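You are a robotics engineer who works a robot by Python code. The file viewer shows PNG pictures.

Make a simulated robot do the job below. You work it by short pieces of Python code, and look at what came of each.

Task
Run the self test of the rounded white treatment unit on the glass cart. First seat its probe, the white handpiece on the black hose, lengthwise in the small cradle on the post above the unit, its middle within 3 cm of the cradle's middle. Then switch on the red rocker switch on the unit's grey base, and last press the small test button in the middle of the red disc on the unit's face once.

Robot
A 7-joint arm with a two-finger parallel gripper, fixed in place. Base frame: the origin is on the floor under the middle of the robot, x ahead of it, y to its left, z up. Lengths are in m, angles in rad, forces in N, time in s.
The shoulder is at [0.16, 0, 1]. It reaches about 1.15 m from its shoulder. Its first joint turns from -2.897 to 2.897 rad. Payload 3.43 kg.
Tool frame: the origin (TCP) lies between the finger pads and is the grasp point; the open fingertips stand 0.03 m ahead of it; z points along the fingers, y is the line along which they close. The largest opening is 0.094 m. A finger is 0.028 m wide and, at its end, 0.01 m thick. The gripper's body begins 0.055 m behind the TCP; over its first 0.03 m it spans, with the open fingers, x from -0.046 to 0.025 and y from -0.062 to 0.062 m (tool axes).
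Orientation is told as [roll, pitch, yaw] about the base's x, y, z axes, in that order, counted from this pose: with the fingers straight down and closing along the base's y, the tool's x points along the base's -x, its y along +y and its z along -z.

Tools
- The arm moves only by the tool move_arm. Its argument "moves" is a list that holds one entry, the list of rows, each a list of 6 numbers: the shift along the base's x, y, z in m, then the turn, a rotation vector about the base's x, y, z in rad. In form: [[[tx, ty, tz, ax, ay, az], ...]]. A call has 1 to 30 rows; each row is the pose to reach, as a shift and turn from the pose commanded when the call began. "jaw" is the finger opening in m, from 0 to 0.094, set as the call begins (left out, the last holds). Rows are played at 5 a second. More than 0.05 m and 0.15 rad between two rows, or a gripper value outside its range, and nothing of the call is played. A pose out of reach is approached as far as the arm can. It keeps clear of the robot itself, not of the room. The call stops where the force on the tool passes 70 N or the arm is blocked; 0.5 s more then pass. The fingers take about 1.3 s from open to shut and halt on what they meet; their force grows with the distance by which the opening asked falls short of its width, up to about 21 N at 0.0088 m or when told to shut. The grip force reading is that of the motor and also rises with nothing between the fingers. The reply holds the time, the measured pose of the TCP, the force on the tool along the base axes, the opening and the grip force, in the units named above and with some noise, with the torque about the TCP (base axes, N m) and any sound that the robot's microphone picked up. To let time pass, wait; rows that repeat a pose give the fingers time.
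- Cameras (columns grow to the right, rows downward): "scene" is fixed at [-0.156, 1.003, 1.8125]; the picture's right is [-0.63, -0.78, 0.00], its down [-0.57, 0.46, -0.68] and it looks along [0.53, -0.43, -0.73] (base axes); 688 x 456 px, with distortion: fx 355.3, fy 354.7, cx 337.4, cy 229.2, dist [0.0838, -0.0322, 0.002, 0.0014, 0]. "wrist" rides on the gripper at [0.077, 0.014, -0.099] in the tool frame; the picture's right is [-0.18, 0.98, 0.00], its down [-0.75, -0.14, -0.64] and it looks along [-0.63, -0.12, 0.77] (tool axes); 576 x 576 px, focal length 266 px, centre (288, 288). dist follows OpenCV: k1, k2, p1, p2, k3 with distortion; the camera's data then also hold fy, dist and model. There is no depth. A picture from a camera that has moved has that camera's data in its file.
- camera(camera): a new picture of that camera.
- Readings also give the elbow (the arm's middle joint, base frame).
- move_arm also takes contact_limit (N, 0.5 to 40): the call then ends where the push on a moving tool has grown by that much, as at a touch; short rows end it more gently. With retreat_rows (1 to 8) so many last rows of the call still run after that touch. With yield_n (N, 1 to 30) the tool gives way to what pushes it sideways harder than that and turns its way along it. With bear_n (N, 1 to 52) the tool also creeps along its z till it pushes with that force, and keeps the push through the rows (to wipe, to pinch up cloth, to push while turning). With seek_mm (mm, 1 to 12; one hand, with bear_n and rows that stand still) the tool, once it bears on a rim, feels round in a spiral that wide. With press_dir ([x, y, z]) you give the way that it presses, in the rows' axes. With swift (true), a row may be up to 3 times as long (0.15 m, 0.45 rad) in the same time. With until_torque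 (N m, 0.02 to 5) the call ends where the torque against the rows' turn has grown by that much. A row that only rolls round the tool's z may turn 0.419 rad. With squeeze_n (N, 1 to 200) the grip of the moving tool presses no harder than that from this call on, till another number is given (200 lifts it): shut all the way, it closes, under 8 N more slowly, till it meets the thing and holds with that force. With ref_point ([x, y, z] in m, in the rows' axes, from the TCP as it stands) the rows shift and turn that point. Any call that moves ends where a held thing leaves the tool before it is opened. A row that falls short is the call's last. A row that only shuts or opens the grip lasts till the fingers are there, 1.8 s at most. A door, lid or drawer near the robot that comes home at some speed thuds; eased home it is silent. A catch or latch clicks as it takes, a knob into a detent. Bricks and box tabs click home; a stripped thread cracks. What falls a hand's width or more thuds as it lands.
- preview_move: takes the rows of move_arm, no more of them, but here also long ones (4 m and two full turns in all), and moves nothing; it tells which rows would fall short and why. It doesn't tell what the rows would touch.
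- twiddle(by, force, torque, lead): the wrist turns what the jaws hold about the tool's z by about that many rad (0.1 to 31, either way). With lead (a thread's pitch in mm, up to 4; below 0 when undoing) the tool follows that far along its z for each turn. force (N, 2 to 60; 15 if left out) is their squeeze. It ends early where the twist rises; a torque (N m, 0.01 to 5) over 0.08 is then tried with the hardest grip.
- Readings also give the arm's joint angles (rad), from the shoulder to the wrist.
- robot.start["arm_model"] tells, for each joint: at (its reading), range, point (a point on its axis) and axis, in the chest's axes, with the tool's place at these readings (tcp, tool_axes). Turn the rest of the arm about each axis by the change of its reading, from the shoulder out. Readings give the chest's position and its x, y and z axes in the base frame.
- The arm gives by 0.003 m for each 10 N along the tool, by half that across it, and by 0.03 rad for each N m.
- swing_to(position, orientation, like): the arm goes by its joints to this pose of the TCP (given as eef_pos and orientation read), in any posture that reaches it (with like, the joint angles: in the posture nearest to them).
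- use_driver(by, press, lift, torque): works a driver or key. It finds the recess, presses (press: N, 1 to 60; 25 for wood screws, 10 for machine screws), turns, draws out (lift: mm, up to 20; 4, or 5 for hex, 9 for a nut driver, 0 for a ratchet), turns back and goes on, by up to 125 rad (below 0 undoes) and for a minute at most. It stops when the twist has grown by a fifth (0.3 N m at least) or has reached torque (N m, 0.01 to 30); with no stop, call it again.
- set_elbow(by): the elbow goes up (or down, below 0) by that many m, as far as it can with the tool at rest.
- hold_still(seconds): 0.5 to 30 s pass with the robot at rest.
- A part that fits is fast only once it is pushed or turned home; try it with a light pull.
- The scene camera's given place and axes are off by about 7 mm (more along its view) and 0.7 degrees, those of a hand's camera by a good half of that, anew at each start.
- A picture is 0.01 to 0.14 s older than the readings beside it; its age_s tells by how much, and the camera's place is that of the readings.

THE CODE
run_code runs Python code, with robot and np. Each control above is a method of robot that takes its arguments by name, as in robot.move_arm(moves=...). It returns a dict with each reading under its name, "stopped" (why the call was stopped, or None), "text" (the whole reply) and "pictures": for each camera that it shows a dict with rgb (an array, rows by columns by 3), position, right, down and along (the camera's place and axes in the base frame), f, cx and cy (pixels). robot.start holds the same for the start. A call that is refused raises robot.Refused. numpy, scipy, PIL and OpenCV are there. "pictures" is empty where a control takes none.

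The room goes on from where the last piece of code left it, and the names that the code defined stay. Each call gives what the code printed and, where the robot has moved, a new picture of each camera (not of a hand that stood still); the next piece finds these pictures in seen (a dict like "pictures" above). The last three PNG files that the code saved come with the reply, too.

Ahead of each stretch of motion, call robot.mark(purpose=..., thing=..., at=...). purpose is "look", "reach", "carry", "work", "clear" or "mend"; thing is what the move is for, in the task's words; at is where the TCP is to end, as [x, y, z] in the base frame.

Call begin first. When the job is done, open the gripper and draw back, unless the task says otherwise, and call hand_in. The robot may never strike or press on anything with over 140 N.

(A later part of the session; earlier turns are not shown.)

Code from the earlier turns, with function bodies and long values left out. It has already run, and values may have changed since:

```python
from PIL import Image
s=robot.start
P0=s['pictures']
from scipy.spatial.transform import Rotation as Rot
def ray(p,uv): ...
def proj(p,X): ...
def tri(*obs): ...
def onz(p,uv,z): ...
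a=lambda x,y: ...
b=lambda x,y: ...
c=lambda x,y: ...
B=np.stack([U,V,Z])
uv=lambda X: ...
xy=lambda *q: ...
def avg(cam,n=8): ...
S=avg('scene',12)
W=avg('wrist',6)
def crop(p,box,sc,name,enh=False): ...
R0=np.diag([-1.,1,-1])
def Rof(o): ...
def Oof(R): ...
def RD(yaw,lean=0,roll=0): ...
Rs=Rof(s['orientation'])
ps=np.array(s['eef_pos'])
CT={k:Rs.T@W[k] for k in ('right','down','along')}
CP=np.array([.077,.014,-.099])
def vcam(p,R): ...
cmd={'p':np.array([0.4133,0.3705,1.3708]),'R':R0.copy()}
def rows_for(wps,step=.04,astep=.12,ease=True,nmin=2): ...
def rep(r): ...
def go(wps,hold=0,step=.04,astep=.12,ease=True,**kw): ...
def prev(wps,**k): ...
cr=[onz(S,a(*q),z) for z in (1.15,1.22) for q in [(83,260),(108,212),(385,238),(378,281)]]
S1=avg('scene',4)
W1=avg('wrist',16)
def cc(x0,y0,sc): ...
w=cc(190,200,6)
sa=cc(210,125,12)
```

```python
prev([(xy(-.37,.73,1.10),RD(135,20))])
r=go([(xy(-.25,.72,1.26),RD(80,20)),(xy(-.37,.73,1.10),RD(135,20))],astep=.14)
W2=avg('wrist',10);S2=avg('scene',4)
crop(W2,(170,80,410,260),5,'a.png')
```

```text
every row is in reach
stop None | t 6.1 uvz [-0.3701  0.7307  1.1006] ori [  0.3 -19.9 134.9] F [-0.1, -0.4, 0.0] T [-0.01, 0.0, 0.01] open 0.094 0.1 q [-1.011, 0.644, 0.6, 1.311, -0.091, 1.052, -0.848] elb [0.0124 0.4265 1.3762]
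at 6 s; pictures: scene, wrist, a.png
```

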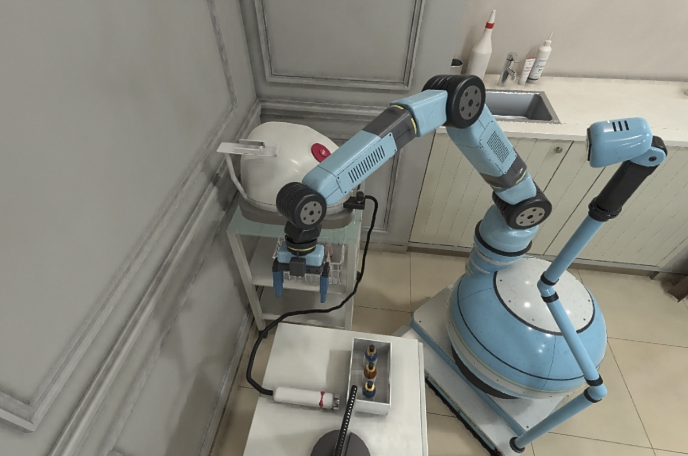

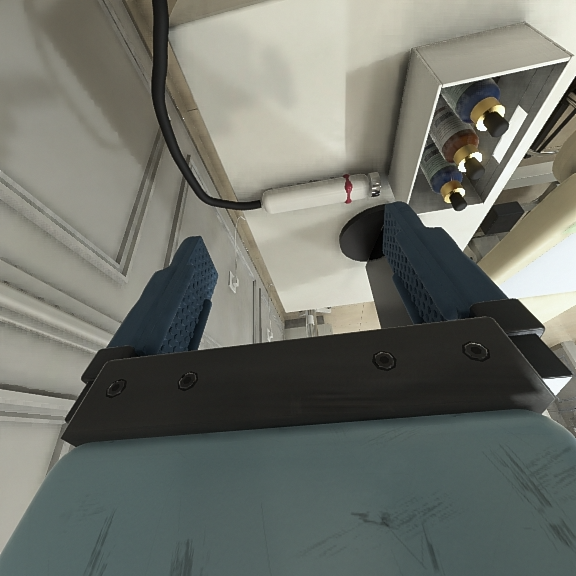

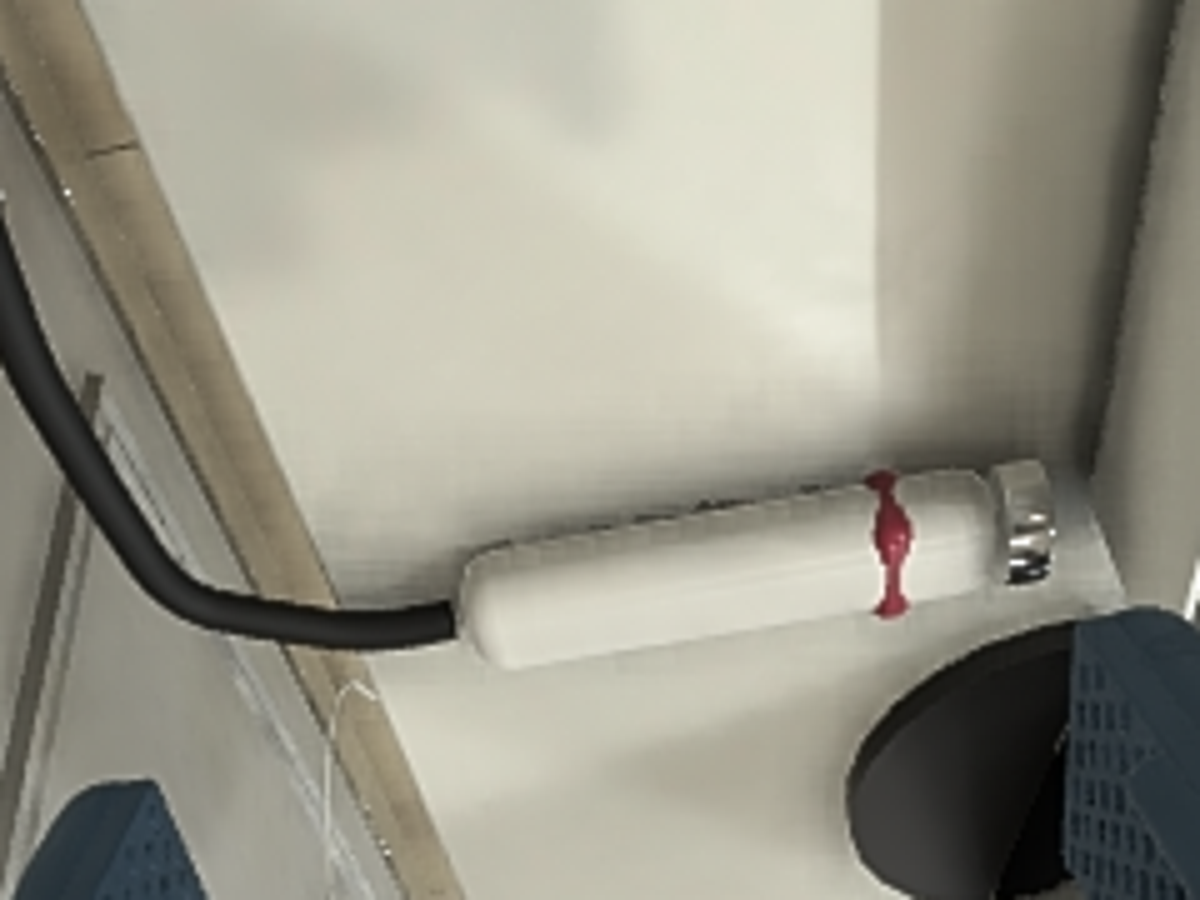

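```python
w2=cc(170,80,5);sb=cc(260,375,10);wc=cc(235,235,13);sc_=cc(212,132,16)
IM={'S':S,'W':W,'W1':W1,'W2':W2}
OBS={
'btn':{'S':a(617,262),'W':c(470,645),'W1':(149.5,202.5)},
'knob':{'S':a(733,325),'W':c(322,520),'W1':(102.5,147)},
'sock':{'S':a(801,468),'W':c(328,270),'W1':(107,52.5)},
'glfar':{'S':a(829,335),'W':c(63,565),'W1':(32,130)},
'glleft':{'S':a(135,655),'W1':(322,190)},
'crn':{'S':sc_(72,312),'W1':wc(1060,722)},
'crf':{'S':sc_(160,165),'W1':wc(805,812)},
'wfr':{'S':sc_(436,120),'W1':wc(635,757)},
'tabn':{'S':sc_(792,230),'W1':wc(532,484)},
'box1':{'S':b(617,190),'W2':(441,86)},
'box2':{'S':b(808,212),'W2':(573,55)},
'bot1':{'S':b(711,235),'W2':(499,128)},
'bot2':{'S':b(706,323),'W2':(476,174)},
'bot3':{'S':b(701,416),'W2':(460,206)},
'tab':{'S':b(243,113),'W2':(168,28)},
'hose':{'S':sb(130,178),'W2':w2(456,620)},
'red':{'S':sb(628,180),'W2':w2(893,532)},
}
def sheet(OBS,name,h=10,sc=9,ncol=7):
    from PIL import ImageDraw
    T=[]
    for n,o in OBS.items():
        for k,(u,v) in o.items():
            x0,y0=int(round(u))-h,int(round(v))-h
            im=Image.fromarray(IM[k]['rgb']).crop((x0,y0,x0+2*h,y0+2*h)).resize((2*h*sc,)*2,Image.BICUBIC)
            d=ImageDraw.Draw(im);X,Y=(u-x0)*sc,(v-y0)*sc
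            d.ellipse((X-2,Y-2,X+2,Y+2),fill=(0,255,0));d.text((2,2),f'{n} {k} {u:.1f},{v:.1f}',fill=(255,0,255));T.append(im)
    w_=2*h*sc;out=Image.new('RGB',(ncol*w_,((len(T)-1)//ncol+1)*w_))
    for i,t in enumerate(T): out.paste(t,((i%ncol)*w_,(i//ncol)*w_))
    out.save(name)
sheet(OBS,'a.png')
crop(S2,(262,240,342,310),12,'b.png')
crop(S,(362,55,442,125),12,'c.png')
```

```text
at 6 s; pictures: a.png, b.png, c.png
```

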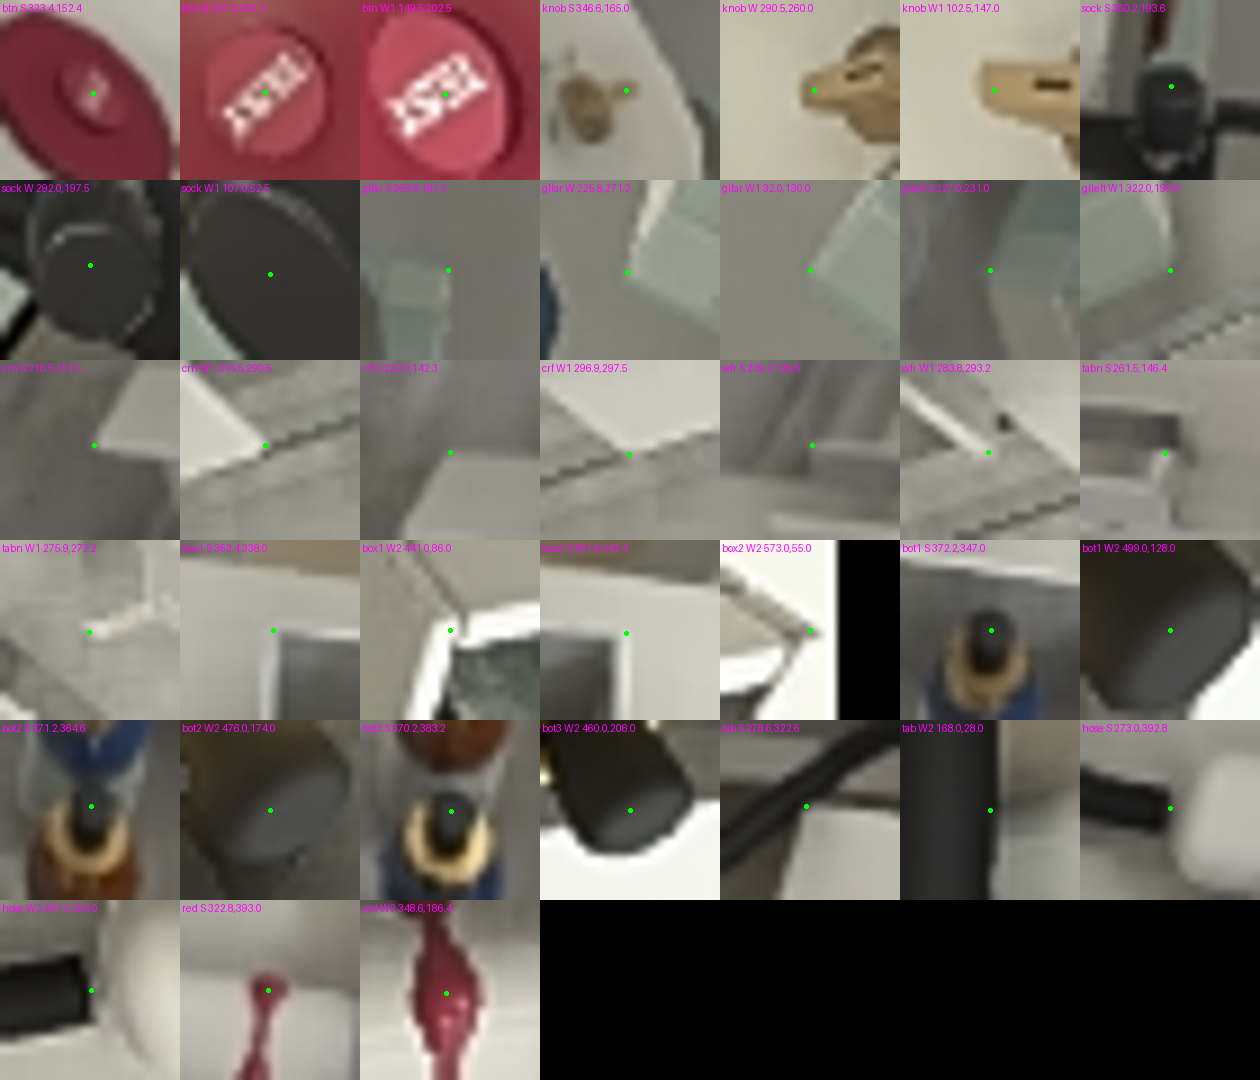

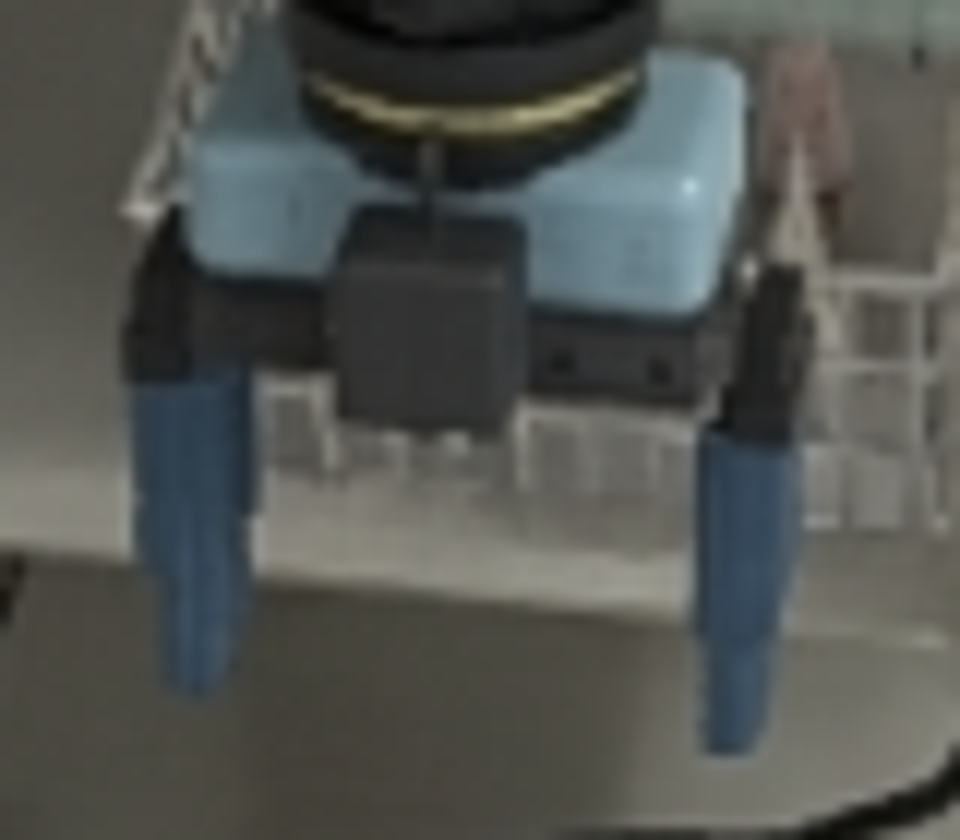

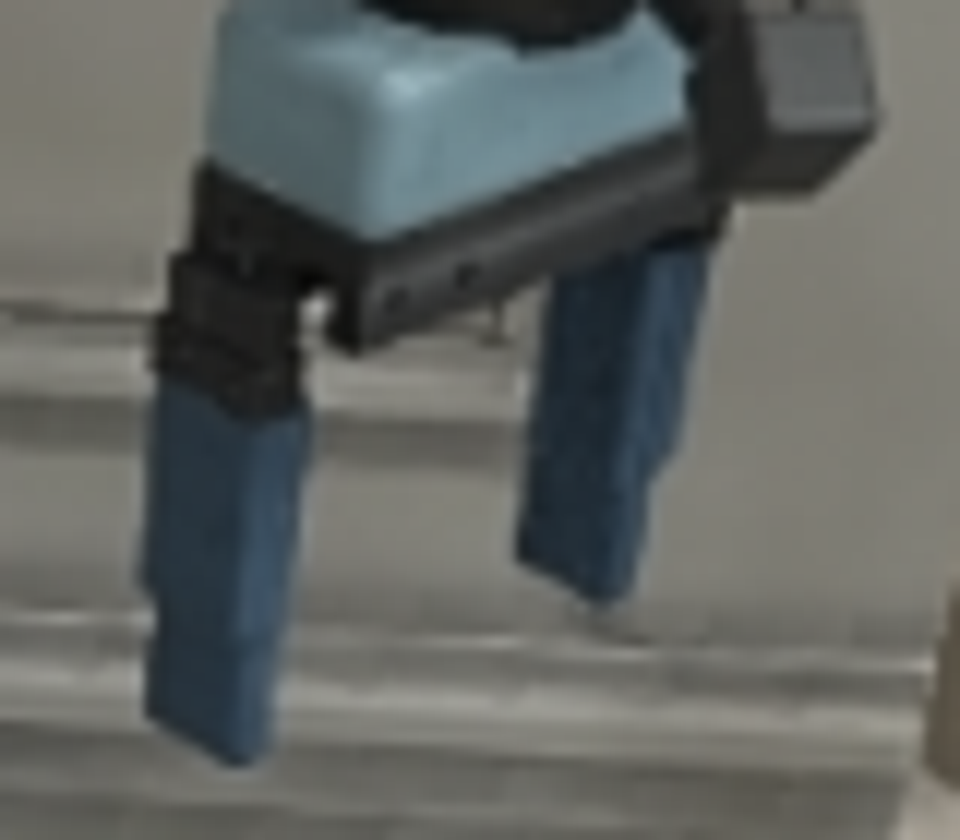

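```python
from scipy.optimize import least_squares
OBS['btn']['W1']=(149.2,202.6);OBS['btn']['W']=(327.6,291.3)
OBS['knob']['W']=(290,260.2);OBS['knob']['W1']=(102,146.6)
OBS['sock']['W']=(292.8,199.8);OBS['sock']['W1']=(107.3,53);OBS['sock']['S']=(360.2,193.4)
OBS['bot1']['W2']=(500.8,129.3);OBS['bot2']['W2']=(477.7,174.3);OBS['bot3']['W2']=(461.2,207)
OBS['box1']['W2']=(440,85);OBS['box2']['W2']=(573.5,55.3)
del OBS['tab']
IM['S2']=S2;IM['S1']=S1
def axes(p): 
    M=np.stack([p['right'],p['down'],p['along']],1);u_,_,vt=np.linalg.svd(M);return u_@vt
# nominal camera in the tool frame
rr=[robot.camera(camera='wrist') for _ in range(1)];print(rr[0].keys())
RC=Rs.T@axes(P0['wrist']);PC=Rs.T@(P0['wrist']['position']-ps);print(RC,PC)
pw=r['pictures'].get('wrist')
if pw is not None:
    R_=Rof(r['orientation']);print(R_.T@axes(pw),R_.T@(pw['position']-r['eef_pos']))
def toolpose(p):
    R=axes(p)@RC.T;return p['position']-R@PC,R
def fix(p,x=None):
    x=CAL if x is None else x
    d=x[:6] if 'dist' in p else x[6:12]
    A=axes(p);q=dict(p);q['position']=p['position']+A@d[:3];A=A@Rot.from_rotvec(d[3:]).as_matrix()
    q['right'],q['down'],q['along']=A.T;return q
tp,tR=toolpose(W)
print(proj(W,[tp+tR@[i*.014,j*.047,.03] for i in (1,-1) for j in (1,-1)]))
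print((proj(S,[tp+tR@[i*.014,j*.052,.03] for i in (1,-1) for j in (1,-1)])-[362,55])*12)
tp,tR=toolpose(W2)
print((proj(S,[tp+tR@[i*.014,j*.052,.03] for i in (1,-1) for j in (1,-1)])-[262,240])*12)
crop(W1,(150,190,450,340),4,'a.png')
```

```text
dict_keys(['stopped', 'text', 'taken', 'pictures'])
[[-0.1836 -0.7527 -0.6323]
 [ 0.983  -0.1402 -0.1186]
 [ 0.0006 -0.6433  0.7656]] [ 0.0758  0.0154 -0.0987]
[[372.6382 206.8971]
 [196.2911 237.3575]
 [371.7906 253.4288]
 [214.6899 277.3864]]
[[213.3581 823.1305]
 [565.9237 658.8792]
 [121.4721 767.9805]
 [472.3564 608.9539]]
[[742.1497 682.8178]
 [235.4904 638.702 ]
 [722.7615 772.438 ]
 [200.989  726.3372]]
at 6 s; pictures: a.png
```

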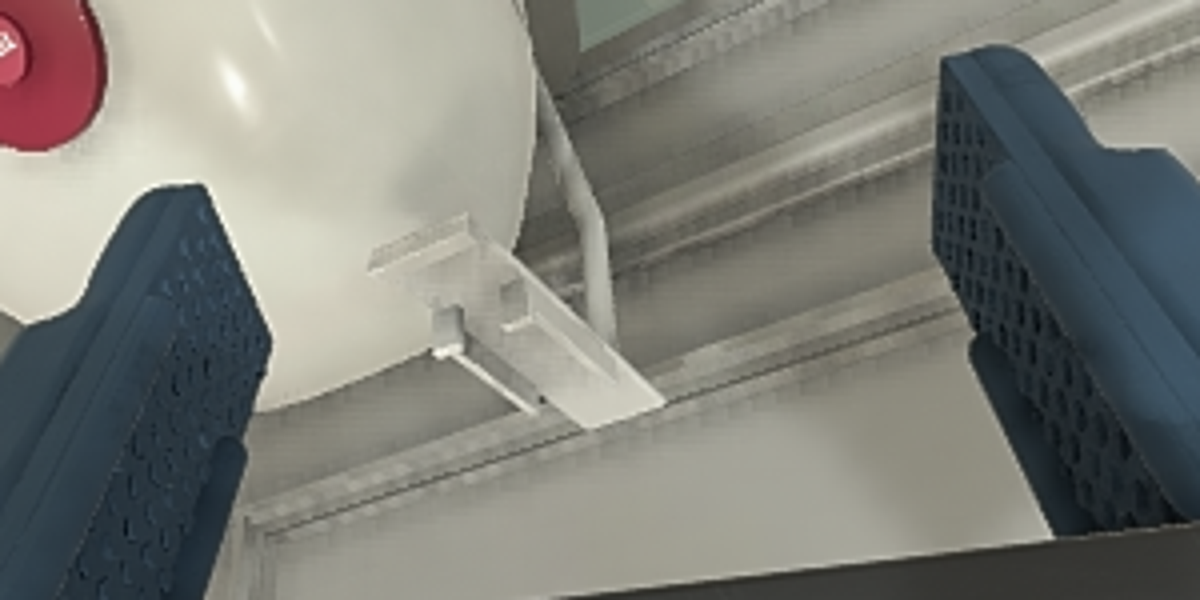

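```python
cm={'W':(np.array([0.4133,0.3705,1.3708]),R0),'W1':(xy(-.09,.70,1.36),RD(24,20)),'W2':(xy(-.37,.73,1.10),RD(135,20))}
for k,(p,R) in cm.items(): print(k,R.T@(IM[k]['position']-p),Rot.from_matrix(R.T@axes(IM[k])@RC.T).as_rotvec())
print([robot.camera(camera='wrist')['pictures']['wrist']['position'] for _ in range(3)])
PC=np.array([.077,.014,-.099])
RC=Rot.from_matrix([R.T@axes(IM[k]) for k,(p,R) in cm.items()]).mean().as_matrix()
FW=[((1,1),(385.5,204.5)),((-1,1),(383.3,252.5)),((1,-1),(201.3,236)),((-1,-1),(218,275.5))]
f0=cc(362,55,12);f2=cc(262,240,12)
FS=[('W',(1,1),f0(240,770)),('W',(1,-1),f0(603,608)),('W',(-1,1),f0(158,712)),('W',(-1,-1),f0(528,556)),('W2',(-1,1),f2(728,757)),('W2',(-1,-1),f2(192,700))]
def BA(verbose=True):
    global CAL,PTS,FG,DP
    names=list(OBS);wk=[k for k in IM if k[0]=='W']
    X0=np.array([tri(*[(IM[k],q) for k,q in OBS[n].items()])[0] for n in names])
    def un(x): return x[:12],x[12:15],x[15:15+6*len(wk)].reshape(-1,6),x[15+6*len(wk):].reshape(-1,3)
    def res(x,pr=False):
        cal,fg,dp,X=un(x);C={k:fix(IM[k],cal+(np.r_[np.zeros(6),dp[wk.index(k)]] if k in wk else 0)) for k in IM};out=[]
        for n,Xi in zip(names,X):
            e=[(proj(C[k],Xi)[0]-q) for k,q in OBS[n].items()];out+=[i/.45 for i in e]
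            if pr: print(n,uv(Xi),np.round(e,1).tolist())
        tp,tR=toolpose(W)
        for (i,j),q in FW:
            e=proj(fix(W,cal),tp+tR@[i*(.014+fg[0]),j*(.047+fg[1]),.03+fg[2]])[0]-q;out.append(e/.8)
            if pr: print('fw',e.round(1))
        for k,(i,j),q in FS:
            tp,tR=toolpose(IM[k]);e=proj(C['S'],tp+tR@[i*(.014+fg[0]),j*(.052+fg[1]),.03+fg[2]])[0]-q;out.append(e/.8)
            if pr: print('fs',e.round(1))
        out+=[cal/np.array([.005,.005,.008,.009,.009,.009,.003,.003,.005,.005,.005,.005]),fg/[.0007,.0012,.001],(dp/[.0006,.0006,.0006,.0015,.0015,.0015]).ravel()]
        return np.concatenate(out)
    o=least_squares(res,np.r_[np.zeros(15+6*len(wk)),X0.ravel()],loss='soft_l1',x_scale=.001)
    CAL,FG,dp,X=un(o.x);PTS=dict(zip(names,X));DP=dict(zip(wk,dp))
    if verbose: res(o.x,True)
    print('cost',o.cost,'cal',CAL,'fg',FG);print(dp)
BA()
def F(k): return fix(IM[k],CAL+(np.r_[np.zeros(6),DP[k]] if k in DP else 0))
```

```text
W [ 0.0763  0.0152 -0.0983] [-0.001  0.001 -0.001]
W1 [ 0.0759  0.015  -0.099 ] [ 0.0015  0.0021 -0.0027]
W2 [ 0.0773  0.0137 -0.0996] [-0.0055  0.0034 -0.0002]
[array([0.3271, 0.6904, 1.1672]), array([0.3271, 0.6904, 1.1672]), array([0.3271, 0.6904, 1.1672])]
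btn [0.2021 0.7705 1.0679] [[-0.2, 0.2], [0.2, 0.2], [-0.2, -0.1]]
knob [0.2135 0.6872 1.016 ] [[0.4, -0.2], [-0.1, 0.2], [0.2, -0.1]]
sock [0.1223 0.6292 0.9674] [[-0.0, -0.1], [-0.2, -0.9], [0.0, 0.3]]
glfar [0.459  0.6272 0.8269] [[-0.2, -0.2], [-0.1, -0.1], [0.0, -0.0]]
glleft [0.0041 1.1007 0.8308] [[-0.3, -0.3], [-0.0, -0.3]]
crn [0.0471 1.0744 1.1477] [[0.0, 0.2], [-0.0, 0.1]]
crf [0.0946 1.0736 1.1495] [[0.0, 0.1], [-0.0, 0.1]]
wfr [0.0935 1.0143 1.1662] [[0.0, 0.2], [-0.0, 0.1]]
tabn [0.0612 0.9342 1.1718] [[0.0, 0.1], [-0.0, 0.0]]
box1 [-0.3916  0.5996  0.9215] [[0.0, -0.0], [-0.0, 0.0]]
box2 [-0.3903  0.5018  0.9217] [[-0.2, 0.2], [0.0, -0.0]]
bot1 [-0.4218  0.551   0.9496] [[0.1, -0.1], [-0.0, 0.0]]
bot2 [-0.4654  0.551   0.95  ] [[0.0, -0.0], [-0.0, 0.0]]
bot3 [-0.5079  0.5506  0.9502] [[0.1, -0.0], [-0.0, 0.0]]
hose [-0.5308  0.7839  0.8637] [[-0.0, -0.0], [0.0, -0.0]]
red [-0.5186  0.6608  0.8733] [[0.0, -0.0], [-0.0, 0.0]]
fw [0.  0.1]
fw [-0.2 -1. ]
fw [-0.3 -0. ]
fw [0.7 0.7]
fs [ 0.4 -0. ]
fs [ 0.9 -0.2]
fs [-0.3  0.2]
fs [-0.5 -0.1]
fs [ 0.  -0.1]
fs [-0.2 -0.2]
cost 10.835430607613581 cal [ 0.0008  0.0029  0.0158 -0.0048 -0.0042 -0.0152 -0.0028  0.0011  0.0045
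 -0.0006 -0.0014 -0.0026] fg [-0.0004  0.0008  0.0001]
[[-0.0001 -0.0001 -0.0002  0.0006 -0.0005 -0.0001]
 [-0.      0.0002  0.0002 -0.0008  0.0002  0.0002]
 [-0.      0.     -0.      0.     -0.      0.    ]]
at 6 s; pictures: none, as the robot has not moved
```

```python
Sf,W1f,W2f=F('S'),F('W1'),F('W2')
def onp(p,q,ax,val):
    o,d=ray(p,q);o=uv(o);d=uv(d);return o+d*(val-o[ax])/d[ax]
print('table corner',uv(tri((Sf,b(243,113)),(W2f,(167,28)))[0]))
print('box foot',onp(W2f,(412,48),0,-.3916),onp(W2f,(525,22),0,-.3903))
for z in (.83,.84,.85):
    print(z,'table edge',onp(W2f,w2(77,0),2,z),onp(W2f,w2(465,900),2,z),onp(Sf,b(243,113),2,z),onp(Sf,b(68,778),2,z))
print('head',uv(tri((Sf,sb(795,262)),(W2f,w2(1052,520)))[0]))
print('red far',uv(tri((Sf,sb(610,290)),(W2f,w2(892,607)))[0]))
for n,q,z in [('lip front top near',wc(415,170),1.155),('lip front top far',wc(88,303),1.155),('lip rear top near',wc(447,200),1.155),('front bottom',wc(415,112),1.145),('tab n base in',wc(520,350),1.149),('tab f base in',wc(398,408),1.149),('tab n top in',wc(527,475),1.172),('tab f top in',wc(400,535),1.172),('tab f top out',wc(303,560),1.172),('tab n top out',wc(622,447),1.172),('near wall rear',wc(900,660),1.167),('near wall front',wc(640,435),1.167),('far wall f',wc(370,570),1.167)]:
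    print(n,onp(W1f,q,2,z))
def overlay(p,boxes,box,sc,name,enh=False):
    from PIL import ImageDraw
    crop(p,box,sc,name,enh);im=Image.open(name);d=ImageDraw.Draw(im)
    for bx in boxes:
        C=bx if isinstance(bx,np.ndarray) else np.array([xy(bx[0][i],bx[1][j],bx[2][k]) for i in (0,1) for j in (0,1) for k in (0,1)])
        q=(proj(p,C)-box[:2])*sc
        for i in range(8):
            for m in (1,2,4):
                if not i&m: d.line([*q[i],*q[i|m]],fill=(0,200,0))
    im.save(name)
pb=[((-.548,-.514),(.634,.784),(.843,.877)),((-.548,-.514),(.620,.632),(.843,.877))]
overlay(Sf,pb,(260,375,370,425),10,'a.png');overlay(W2f,pb,(240,155,400,230),7,'b.png')
```

```text
table corner [-0.3374  0.8198  0.8461]
box foot [-0.3916  0.6     0.8468] [-0.3903  0.5019  0.8493]
0.83 table edge [-0.3814  0.8269  0.83  ] [-0.7065  0.8244  0.83  ] [-0.3291  0.8247  0.83  ] [-0.6588  0.8223  0.83  ]
0.84 table edge [-0.378   0.8237  0.84  ] [-0.6934  0.8213  0.84  ] [-0.3341  0.8223  0.84  ] [-0.6604  0.8199  0.84  ]
0.85 table edge [-0.3746  0.8206  0.85  ] [-0.6803  0.8182  0.85  ] [-0.3391  0.8199  0.85  ] [-0.6621  0.8176  0.85  ]
head [-0.5294  0.6172  0.8673]
red far [-0.5438  0.6608  0.8745]
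lip front top near [0.0487 0.889  1.155 ]
lip front top far [0.0983 0.8876 1.155 ]
lip rear top near [0.0487 0.8961 1.155 ]
front bottom [0.0491 0.89   1.145 ]
tab n base in [0.0627 0.9349 1.149 ]
tab f base in [0.0838 0.9367 1.149 ]
tab n top in [0.0604 0.9317 1.172 ]
tab f top in [0.082  0.9339 1.172 ]
tab f top out [0.0962 0.9315 1.172 ]
tab n top out [0.0468 0.9333 1.172 ]
near wall rear [0.0456 1.0107 1.167 ]
near wall front [0.047  0.9387 1.167 ]
far wall f [0.0948 0.9453 1.167 ]
at 6 s; pictures: a.png, b.png
```

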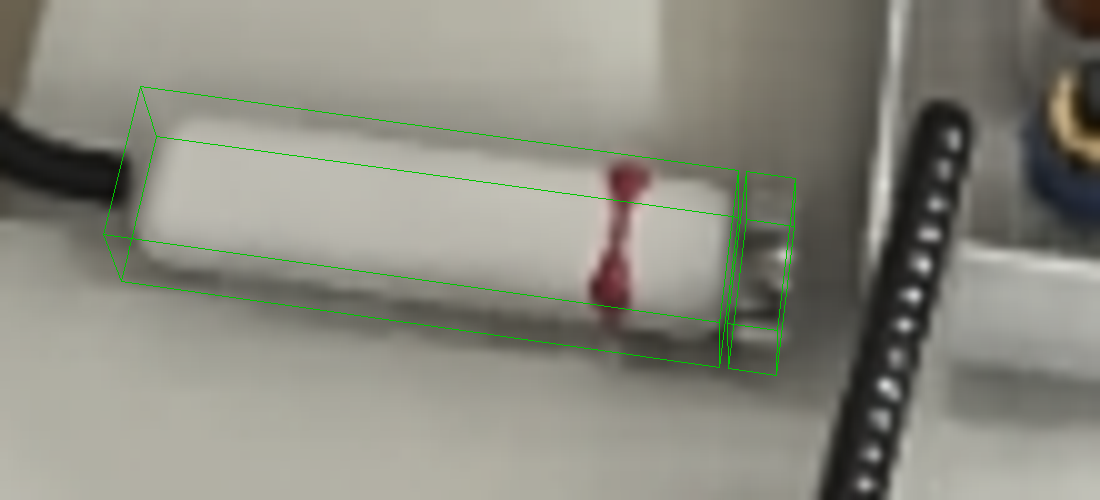

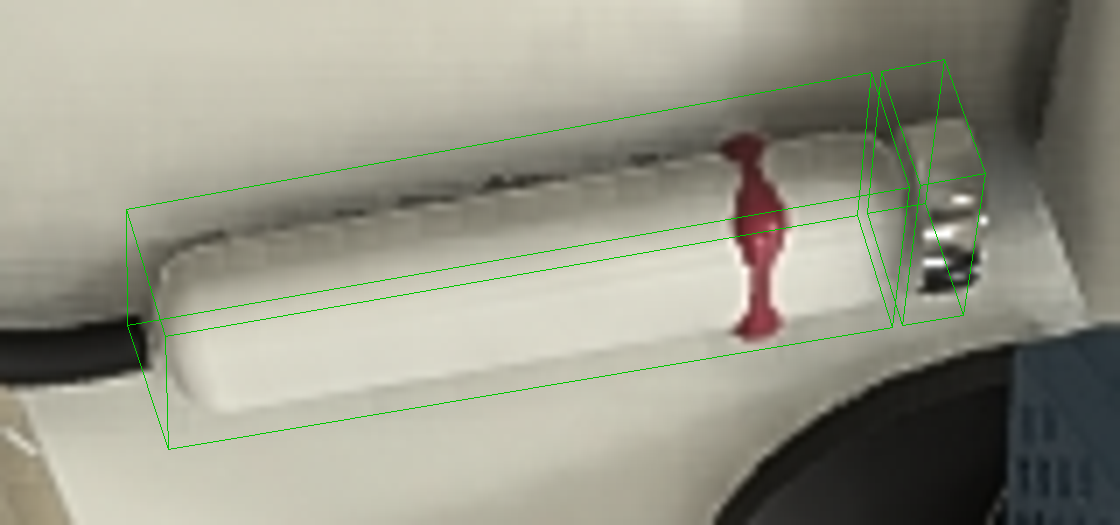

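```python
prev([(xy(-.47,.70,1.01),RD(185,24)),(xy(-.531,.693,.945),RD(225,25)),(xy(-.531,.693,.883),RD(225,25)),(xy(-.52,.69,.98),RD(225,25))])
prev([(xy(-.2,.85,1.27),RD(90,25)),(xy(.0,.98,1.26),RD(50,25)),(xy(.071,1.03,1.24),RD(45,25)),(xy(.071,1.04,1.22),RD(45,25)),(xy(.071,1.04,1.185),RD(45,25))])
```

```text
every row is in reach
every row is in reach
at 6 s; pictures: scene, wrist
```

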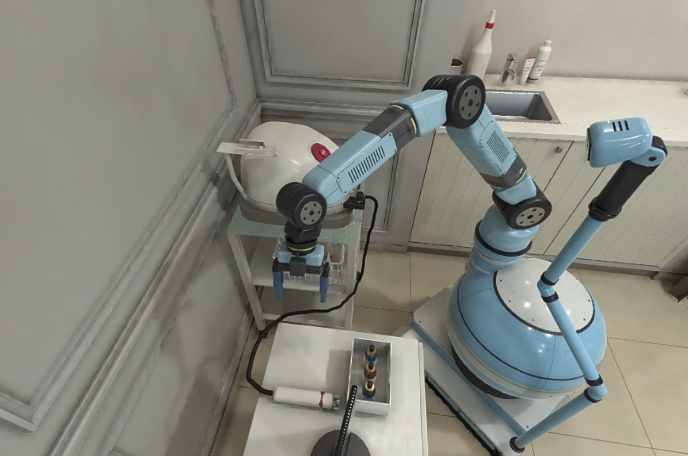

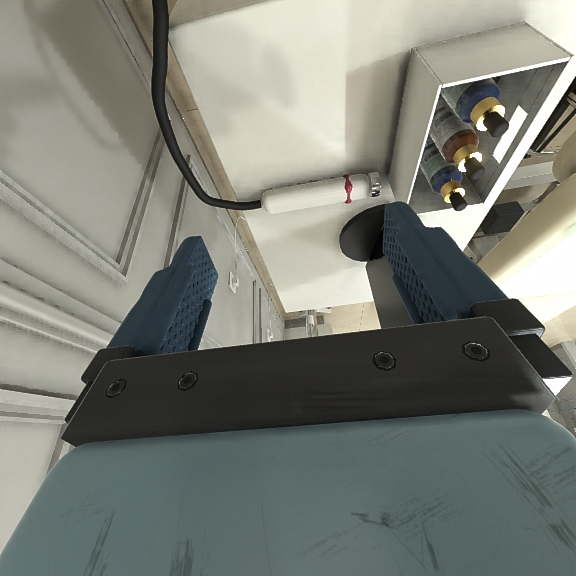

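```python
robot.mark(purpose='reach',thing='probe (white handpiece)',at=xy(-.531,.693,.882).tolist())
r=go([(xy(-.47,.71,1.015),RD(190,23)),(xy(-.531,.694,.935),RD(225,25))],astep=.14,jaw=.066)
W3=avg('wrist',6);S3=avg('scene',4);IM['W3']=W3
pb=[((-.5465,-.5155),(.634,.784),(.847,.878)),((-.5465,-.5155),(.619,.632),(.847,.878))]
overlay(fix(W3),pb,(170,60,420,360),4,'a.png')
```

```text
stop None | t 10.4 uvz [-0.5312  0.6934  0.9355] ori [  -0.1  -25.  -135.2] F [-0.5, -0.2, -0.6] T [0.01, -0.03, 0.04] open 0.0662 0.2 q [-1.389, 1.283, 0.792, 0.464, -0.4, 1.778, -2.182] elb [-0.1926  0.4945  1.1111]
at 10 s; pictures: scene, wrist, a.png
```

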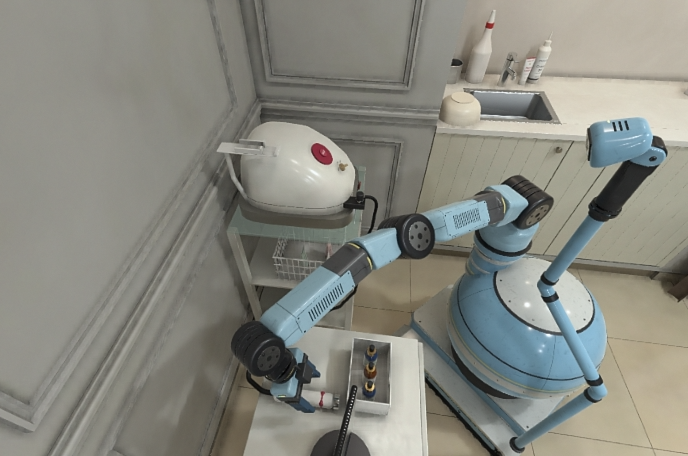

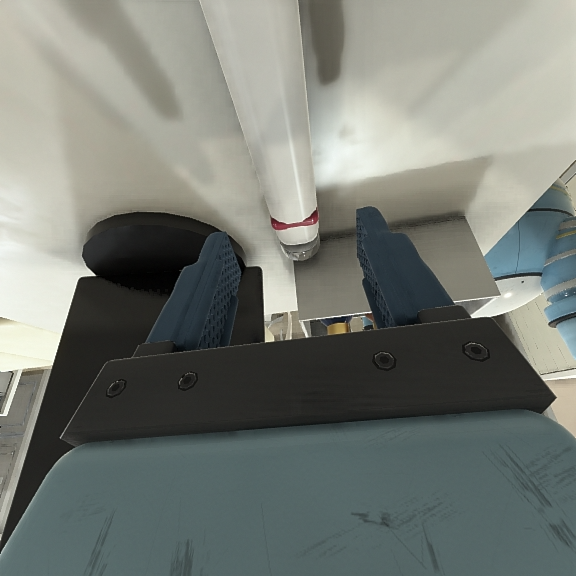

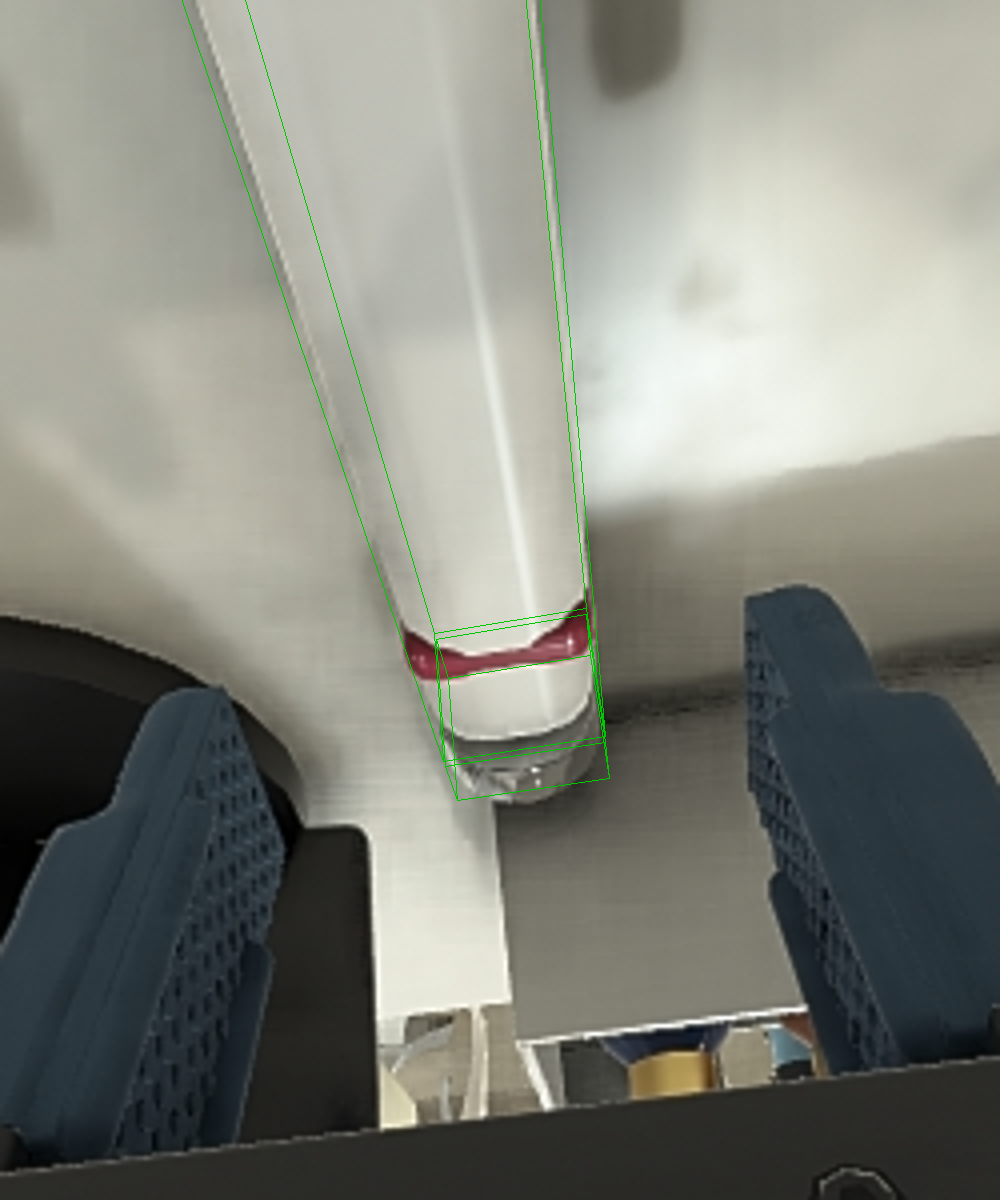

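```python
w3=cc(170,60,4)
OBS['box1']['W3']=(500.5,295);OBS['box3']={'S':b(582,497),'W3':w3(516,1042),'W2':(408,212)};del OBS['box3']['W2']
OBS['boxfoot']={'W2':(412,48),'W3':(465,215)}
OBS['red']['W3']=w3(574,634)
sheet({k:OBS[k] for k in ('box1','box3','boxfoot','red')},'a.png')
BA(False)
for k in ('box1','box3','boxfoot','red','hose','crn','crf','tabn','wfr','btn'): print(k,uv(PTS[k]))
```

```text
cost 12.390750728095977 cal [ 0.0016  0.004   0.0163 -0.0035 -0.0055 -0.0141 -0.0026  0.0006  0.005
 -0.0033 -0.0022 -0.0026] fg [-0.0004  0.0006  0.0001]
[[-0.0001 -0.0001 -0.0002  0.0007 -0.0003 -0.    ]
 [-0.0001  0.0002  0.0001 -0.0006  0.0001 -0.0001]
 [-0.      0.0002 -0.0001 -0.0004  0.0002 -0.0001]
 [-0.     -0.0001  0.0002  0.     -0.0003  0.0003]]
box1 [-0.3916  0.6008  0.9233]
box3 [-0.5409  0.602   0.9248]
boxfoot [-0.3917  0.6014  0.8492]
red [-0.5191  0.6611  0.8751]
hose [-0.5308  0.784   0.8653]
crn [0.048  1.0751 1.1482]
crf [0.0956 1.0743 1.1499]
tabn [0.062  0.9347 1.1721]
wfr [0.0943 1.0149 1.1666]
btn [0.2032 0.7713 1.0678]
at 10 s; pictures: a.png
```

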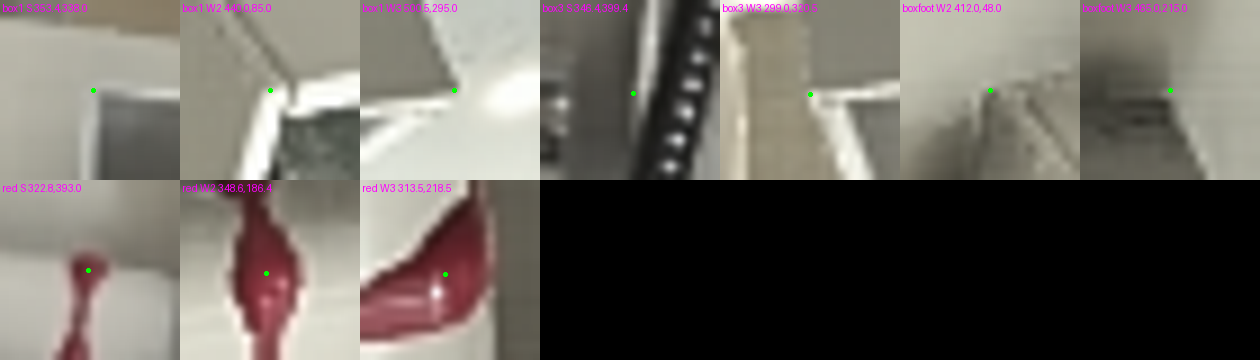

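```python
G=xy(-.5312,.693,.885)
r=go([(G,RD(225,25))],step=.025)
if not r['stopped'] and abs(r['wrist_force'][2])<5:
    r=robot.move_arm(moves=[[[0]*6]],jaw=0);rep(r)
W4=avg('wrist',4)
```

```text
stop None | t 11.8 uvz [-0.531   0.6938  0.885 ] ori [  -0.1  -25.  -135.2] F [0.5, 0.1, 0.5] T [0.04, 0.02, 0.02] open 0.0662 0.1 q [-1.367, 1.309, 0.782, 0.541, -0.403, 1.689, -2.185] elb [-0.186   0.5021  1.0995]
stop None | t 13.1 uvz [-0.5306  0.694   0.8848] ori [  -0.2  -25.  -135.2] F [0.0, -0.9, 0.5] T [0.0, 0.01, -0.02] open 0.0357 21.0 q [-1.365, 1.309, 0.782, 0.543, -0.401, 1.688, -2.185] elb [-0.1822  0.506   1.1006]
  > mean force: [-0.01, -0.09, 0.47]
at 13 s; pictures: scene, wrist
```

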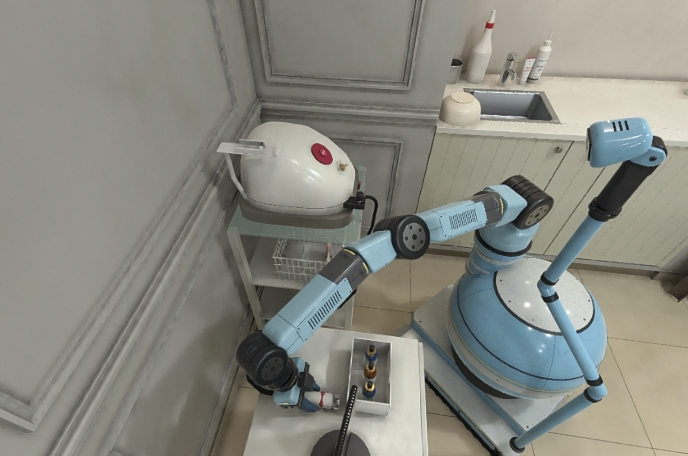

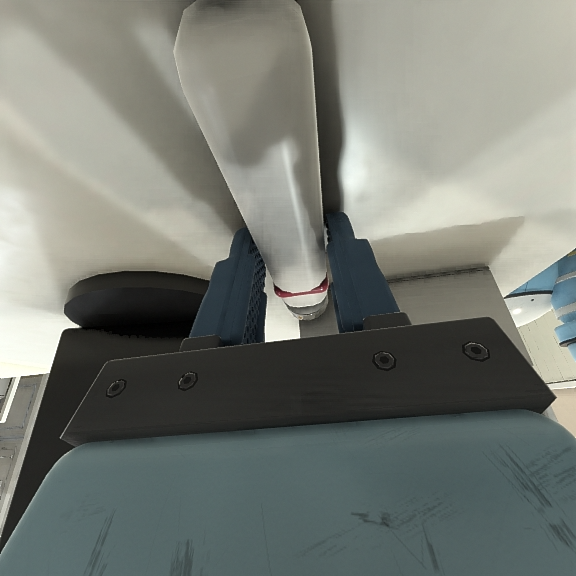

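```python
robot.mark(purpose='carry',thing='probe to the cradle on the post',at=xy(.072,1.03,1.185).tolist())
r=go([(xy(-.525,.695,.96),RD(225,25)),(xy(-.42,.735,1.08),RD(190,25)),(xy(-.28,.81,1.18),RD(135,25))],astep=.13)
W5=avg('wrist',4);S5=avg('scene',4)
crop(S5,(180,150,420,400),4,'a.png')
```

```text
stop None | t 17.4 uvz [-0.2797  0.8106  1.1798] ori [ -0.1 -25.  135.1] F [0.4, 0.5, -2.2] T [0.1, 0.03, -0.01] open 0.0357 20.8 q [-0.852, 0.67, 0.648, 1.107, -0.017, 1.23, -1.014] elb [0.0614 0.4486 1.3709]
at 17 s; pictures: scene, wrist, a.png
```

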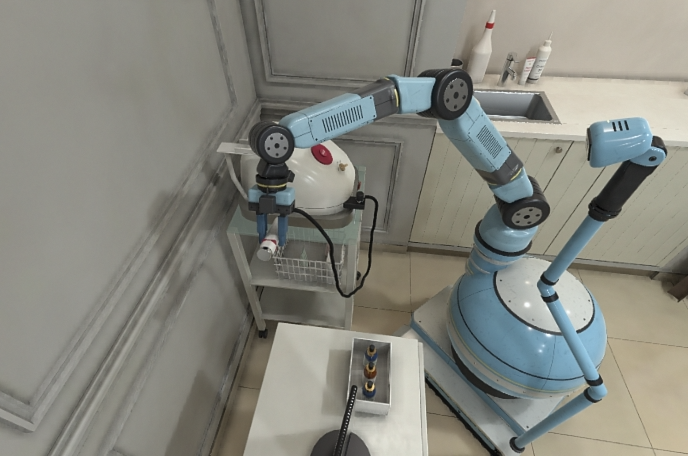

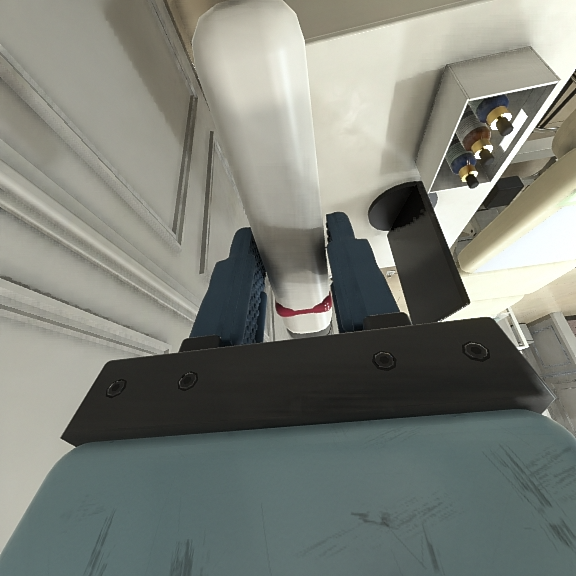

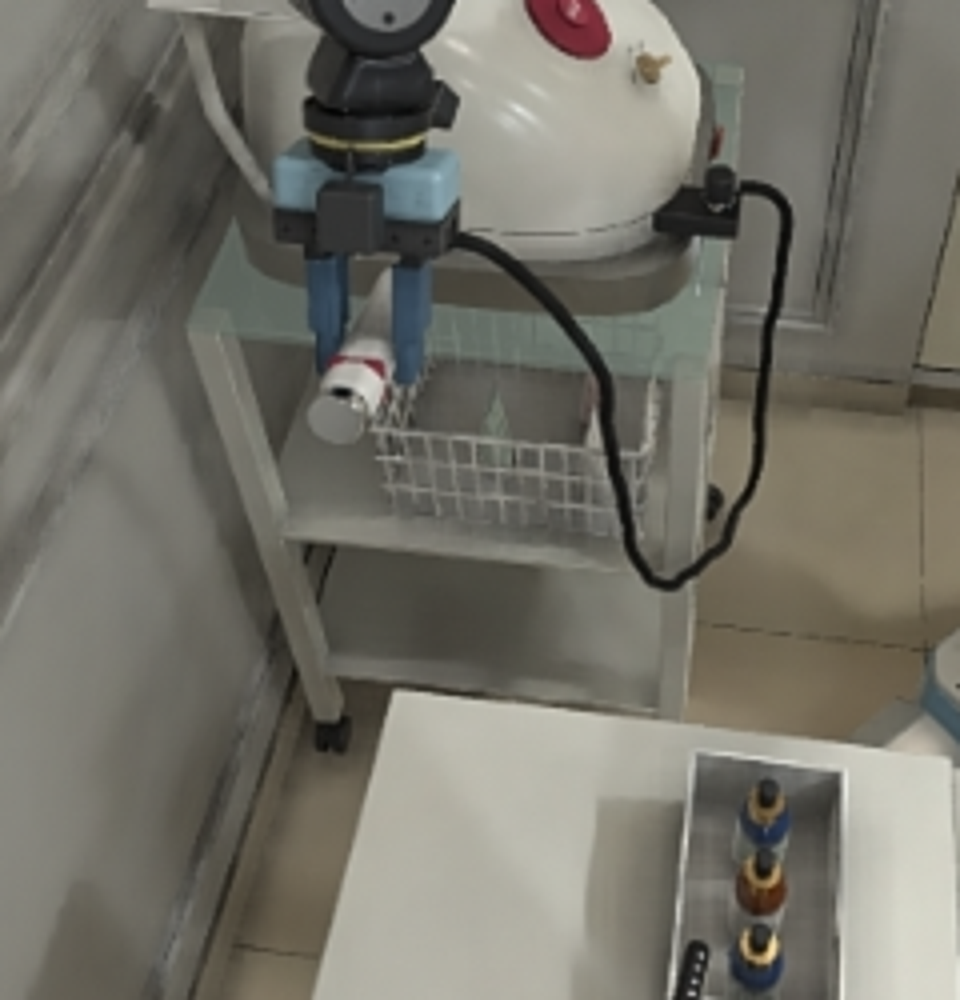

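```python
W5b=avg('wrist',2)
im=np.hstack([W4['rgb'][0:350,160:360],W5['rgb'][0:350,160:360],W5b['rgb'][0:350,160:360]])
Image.fromarray(im).resize((1500,875),Image.BICUBIC).save('a.png')
im=np.hstack([W4['rgb'][260:350,255:345],W5b['rgb'][260:350,255:345]])
Image.fromarray(im).resize((1440,720),Image.BICUBIC).save('b.png')
crop(S5,(245,205,305,270),14,'c.png')
```

```text
at 17 s; pictures: a.png, b.png, c.png
```

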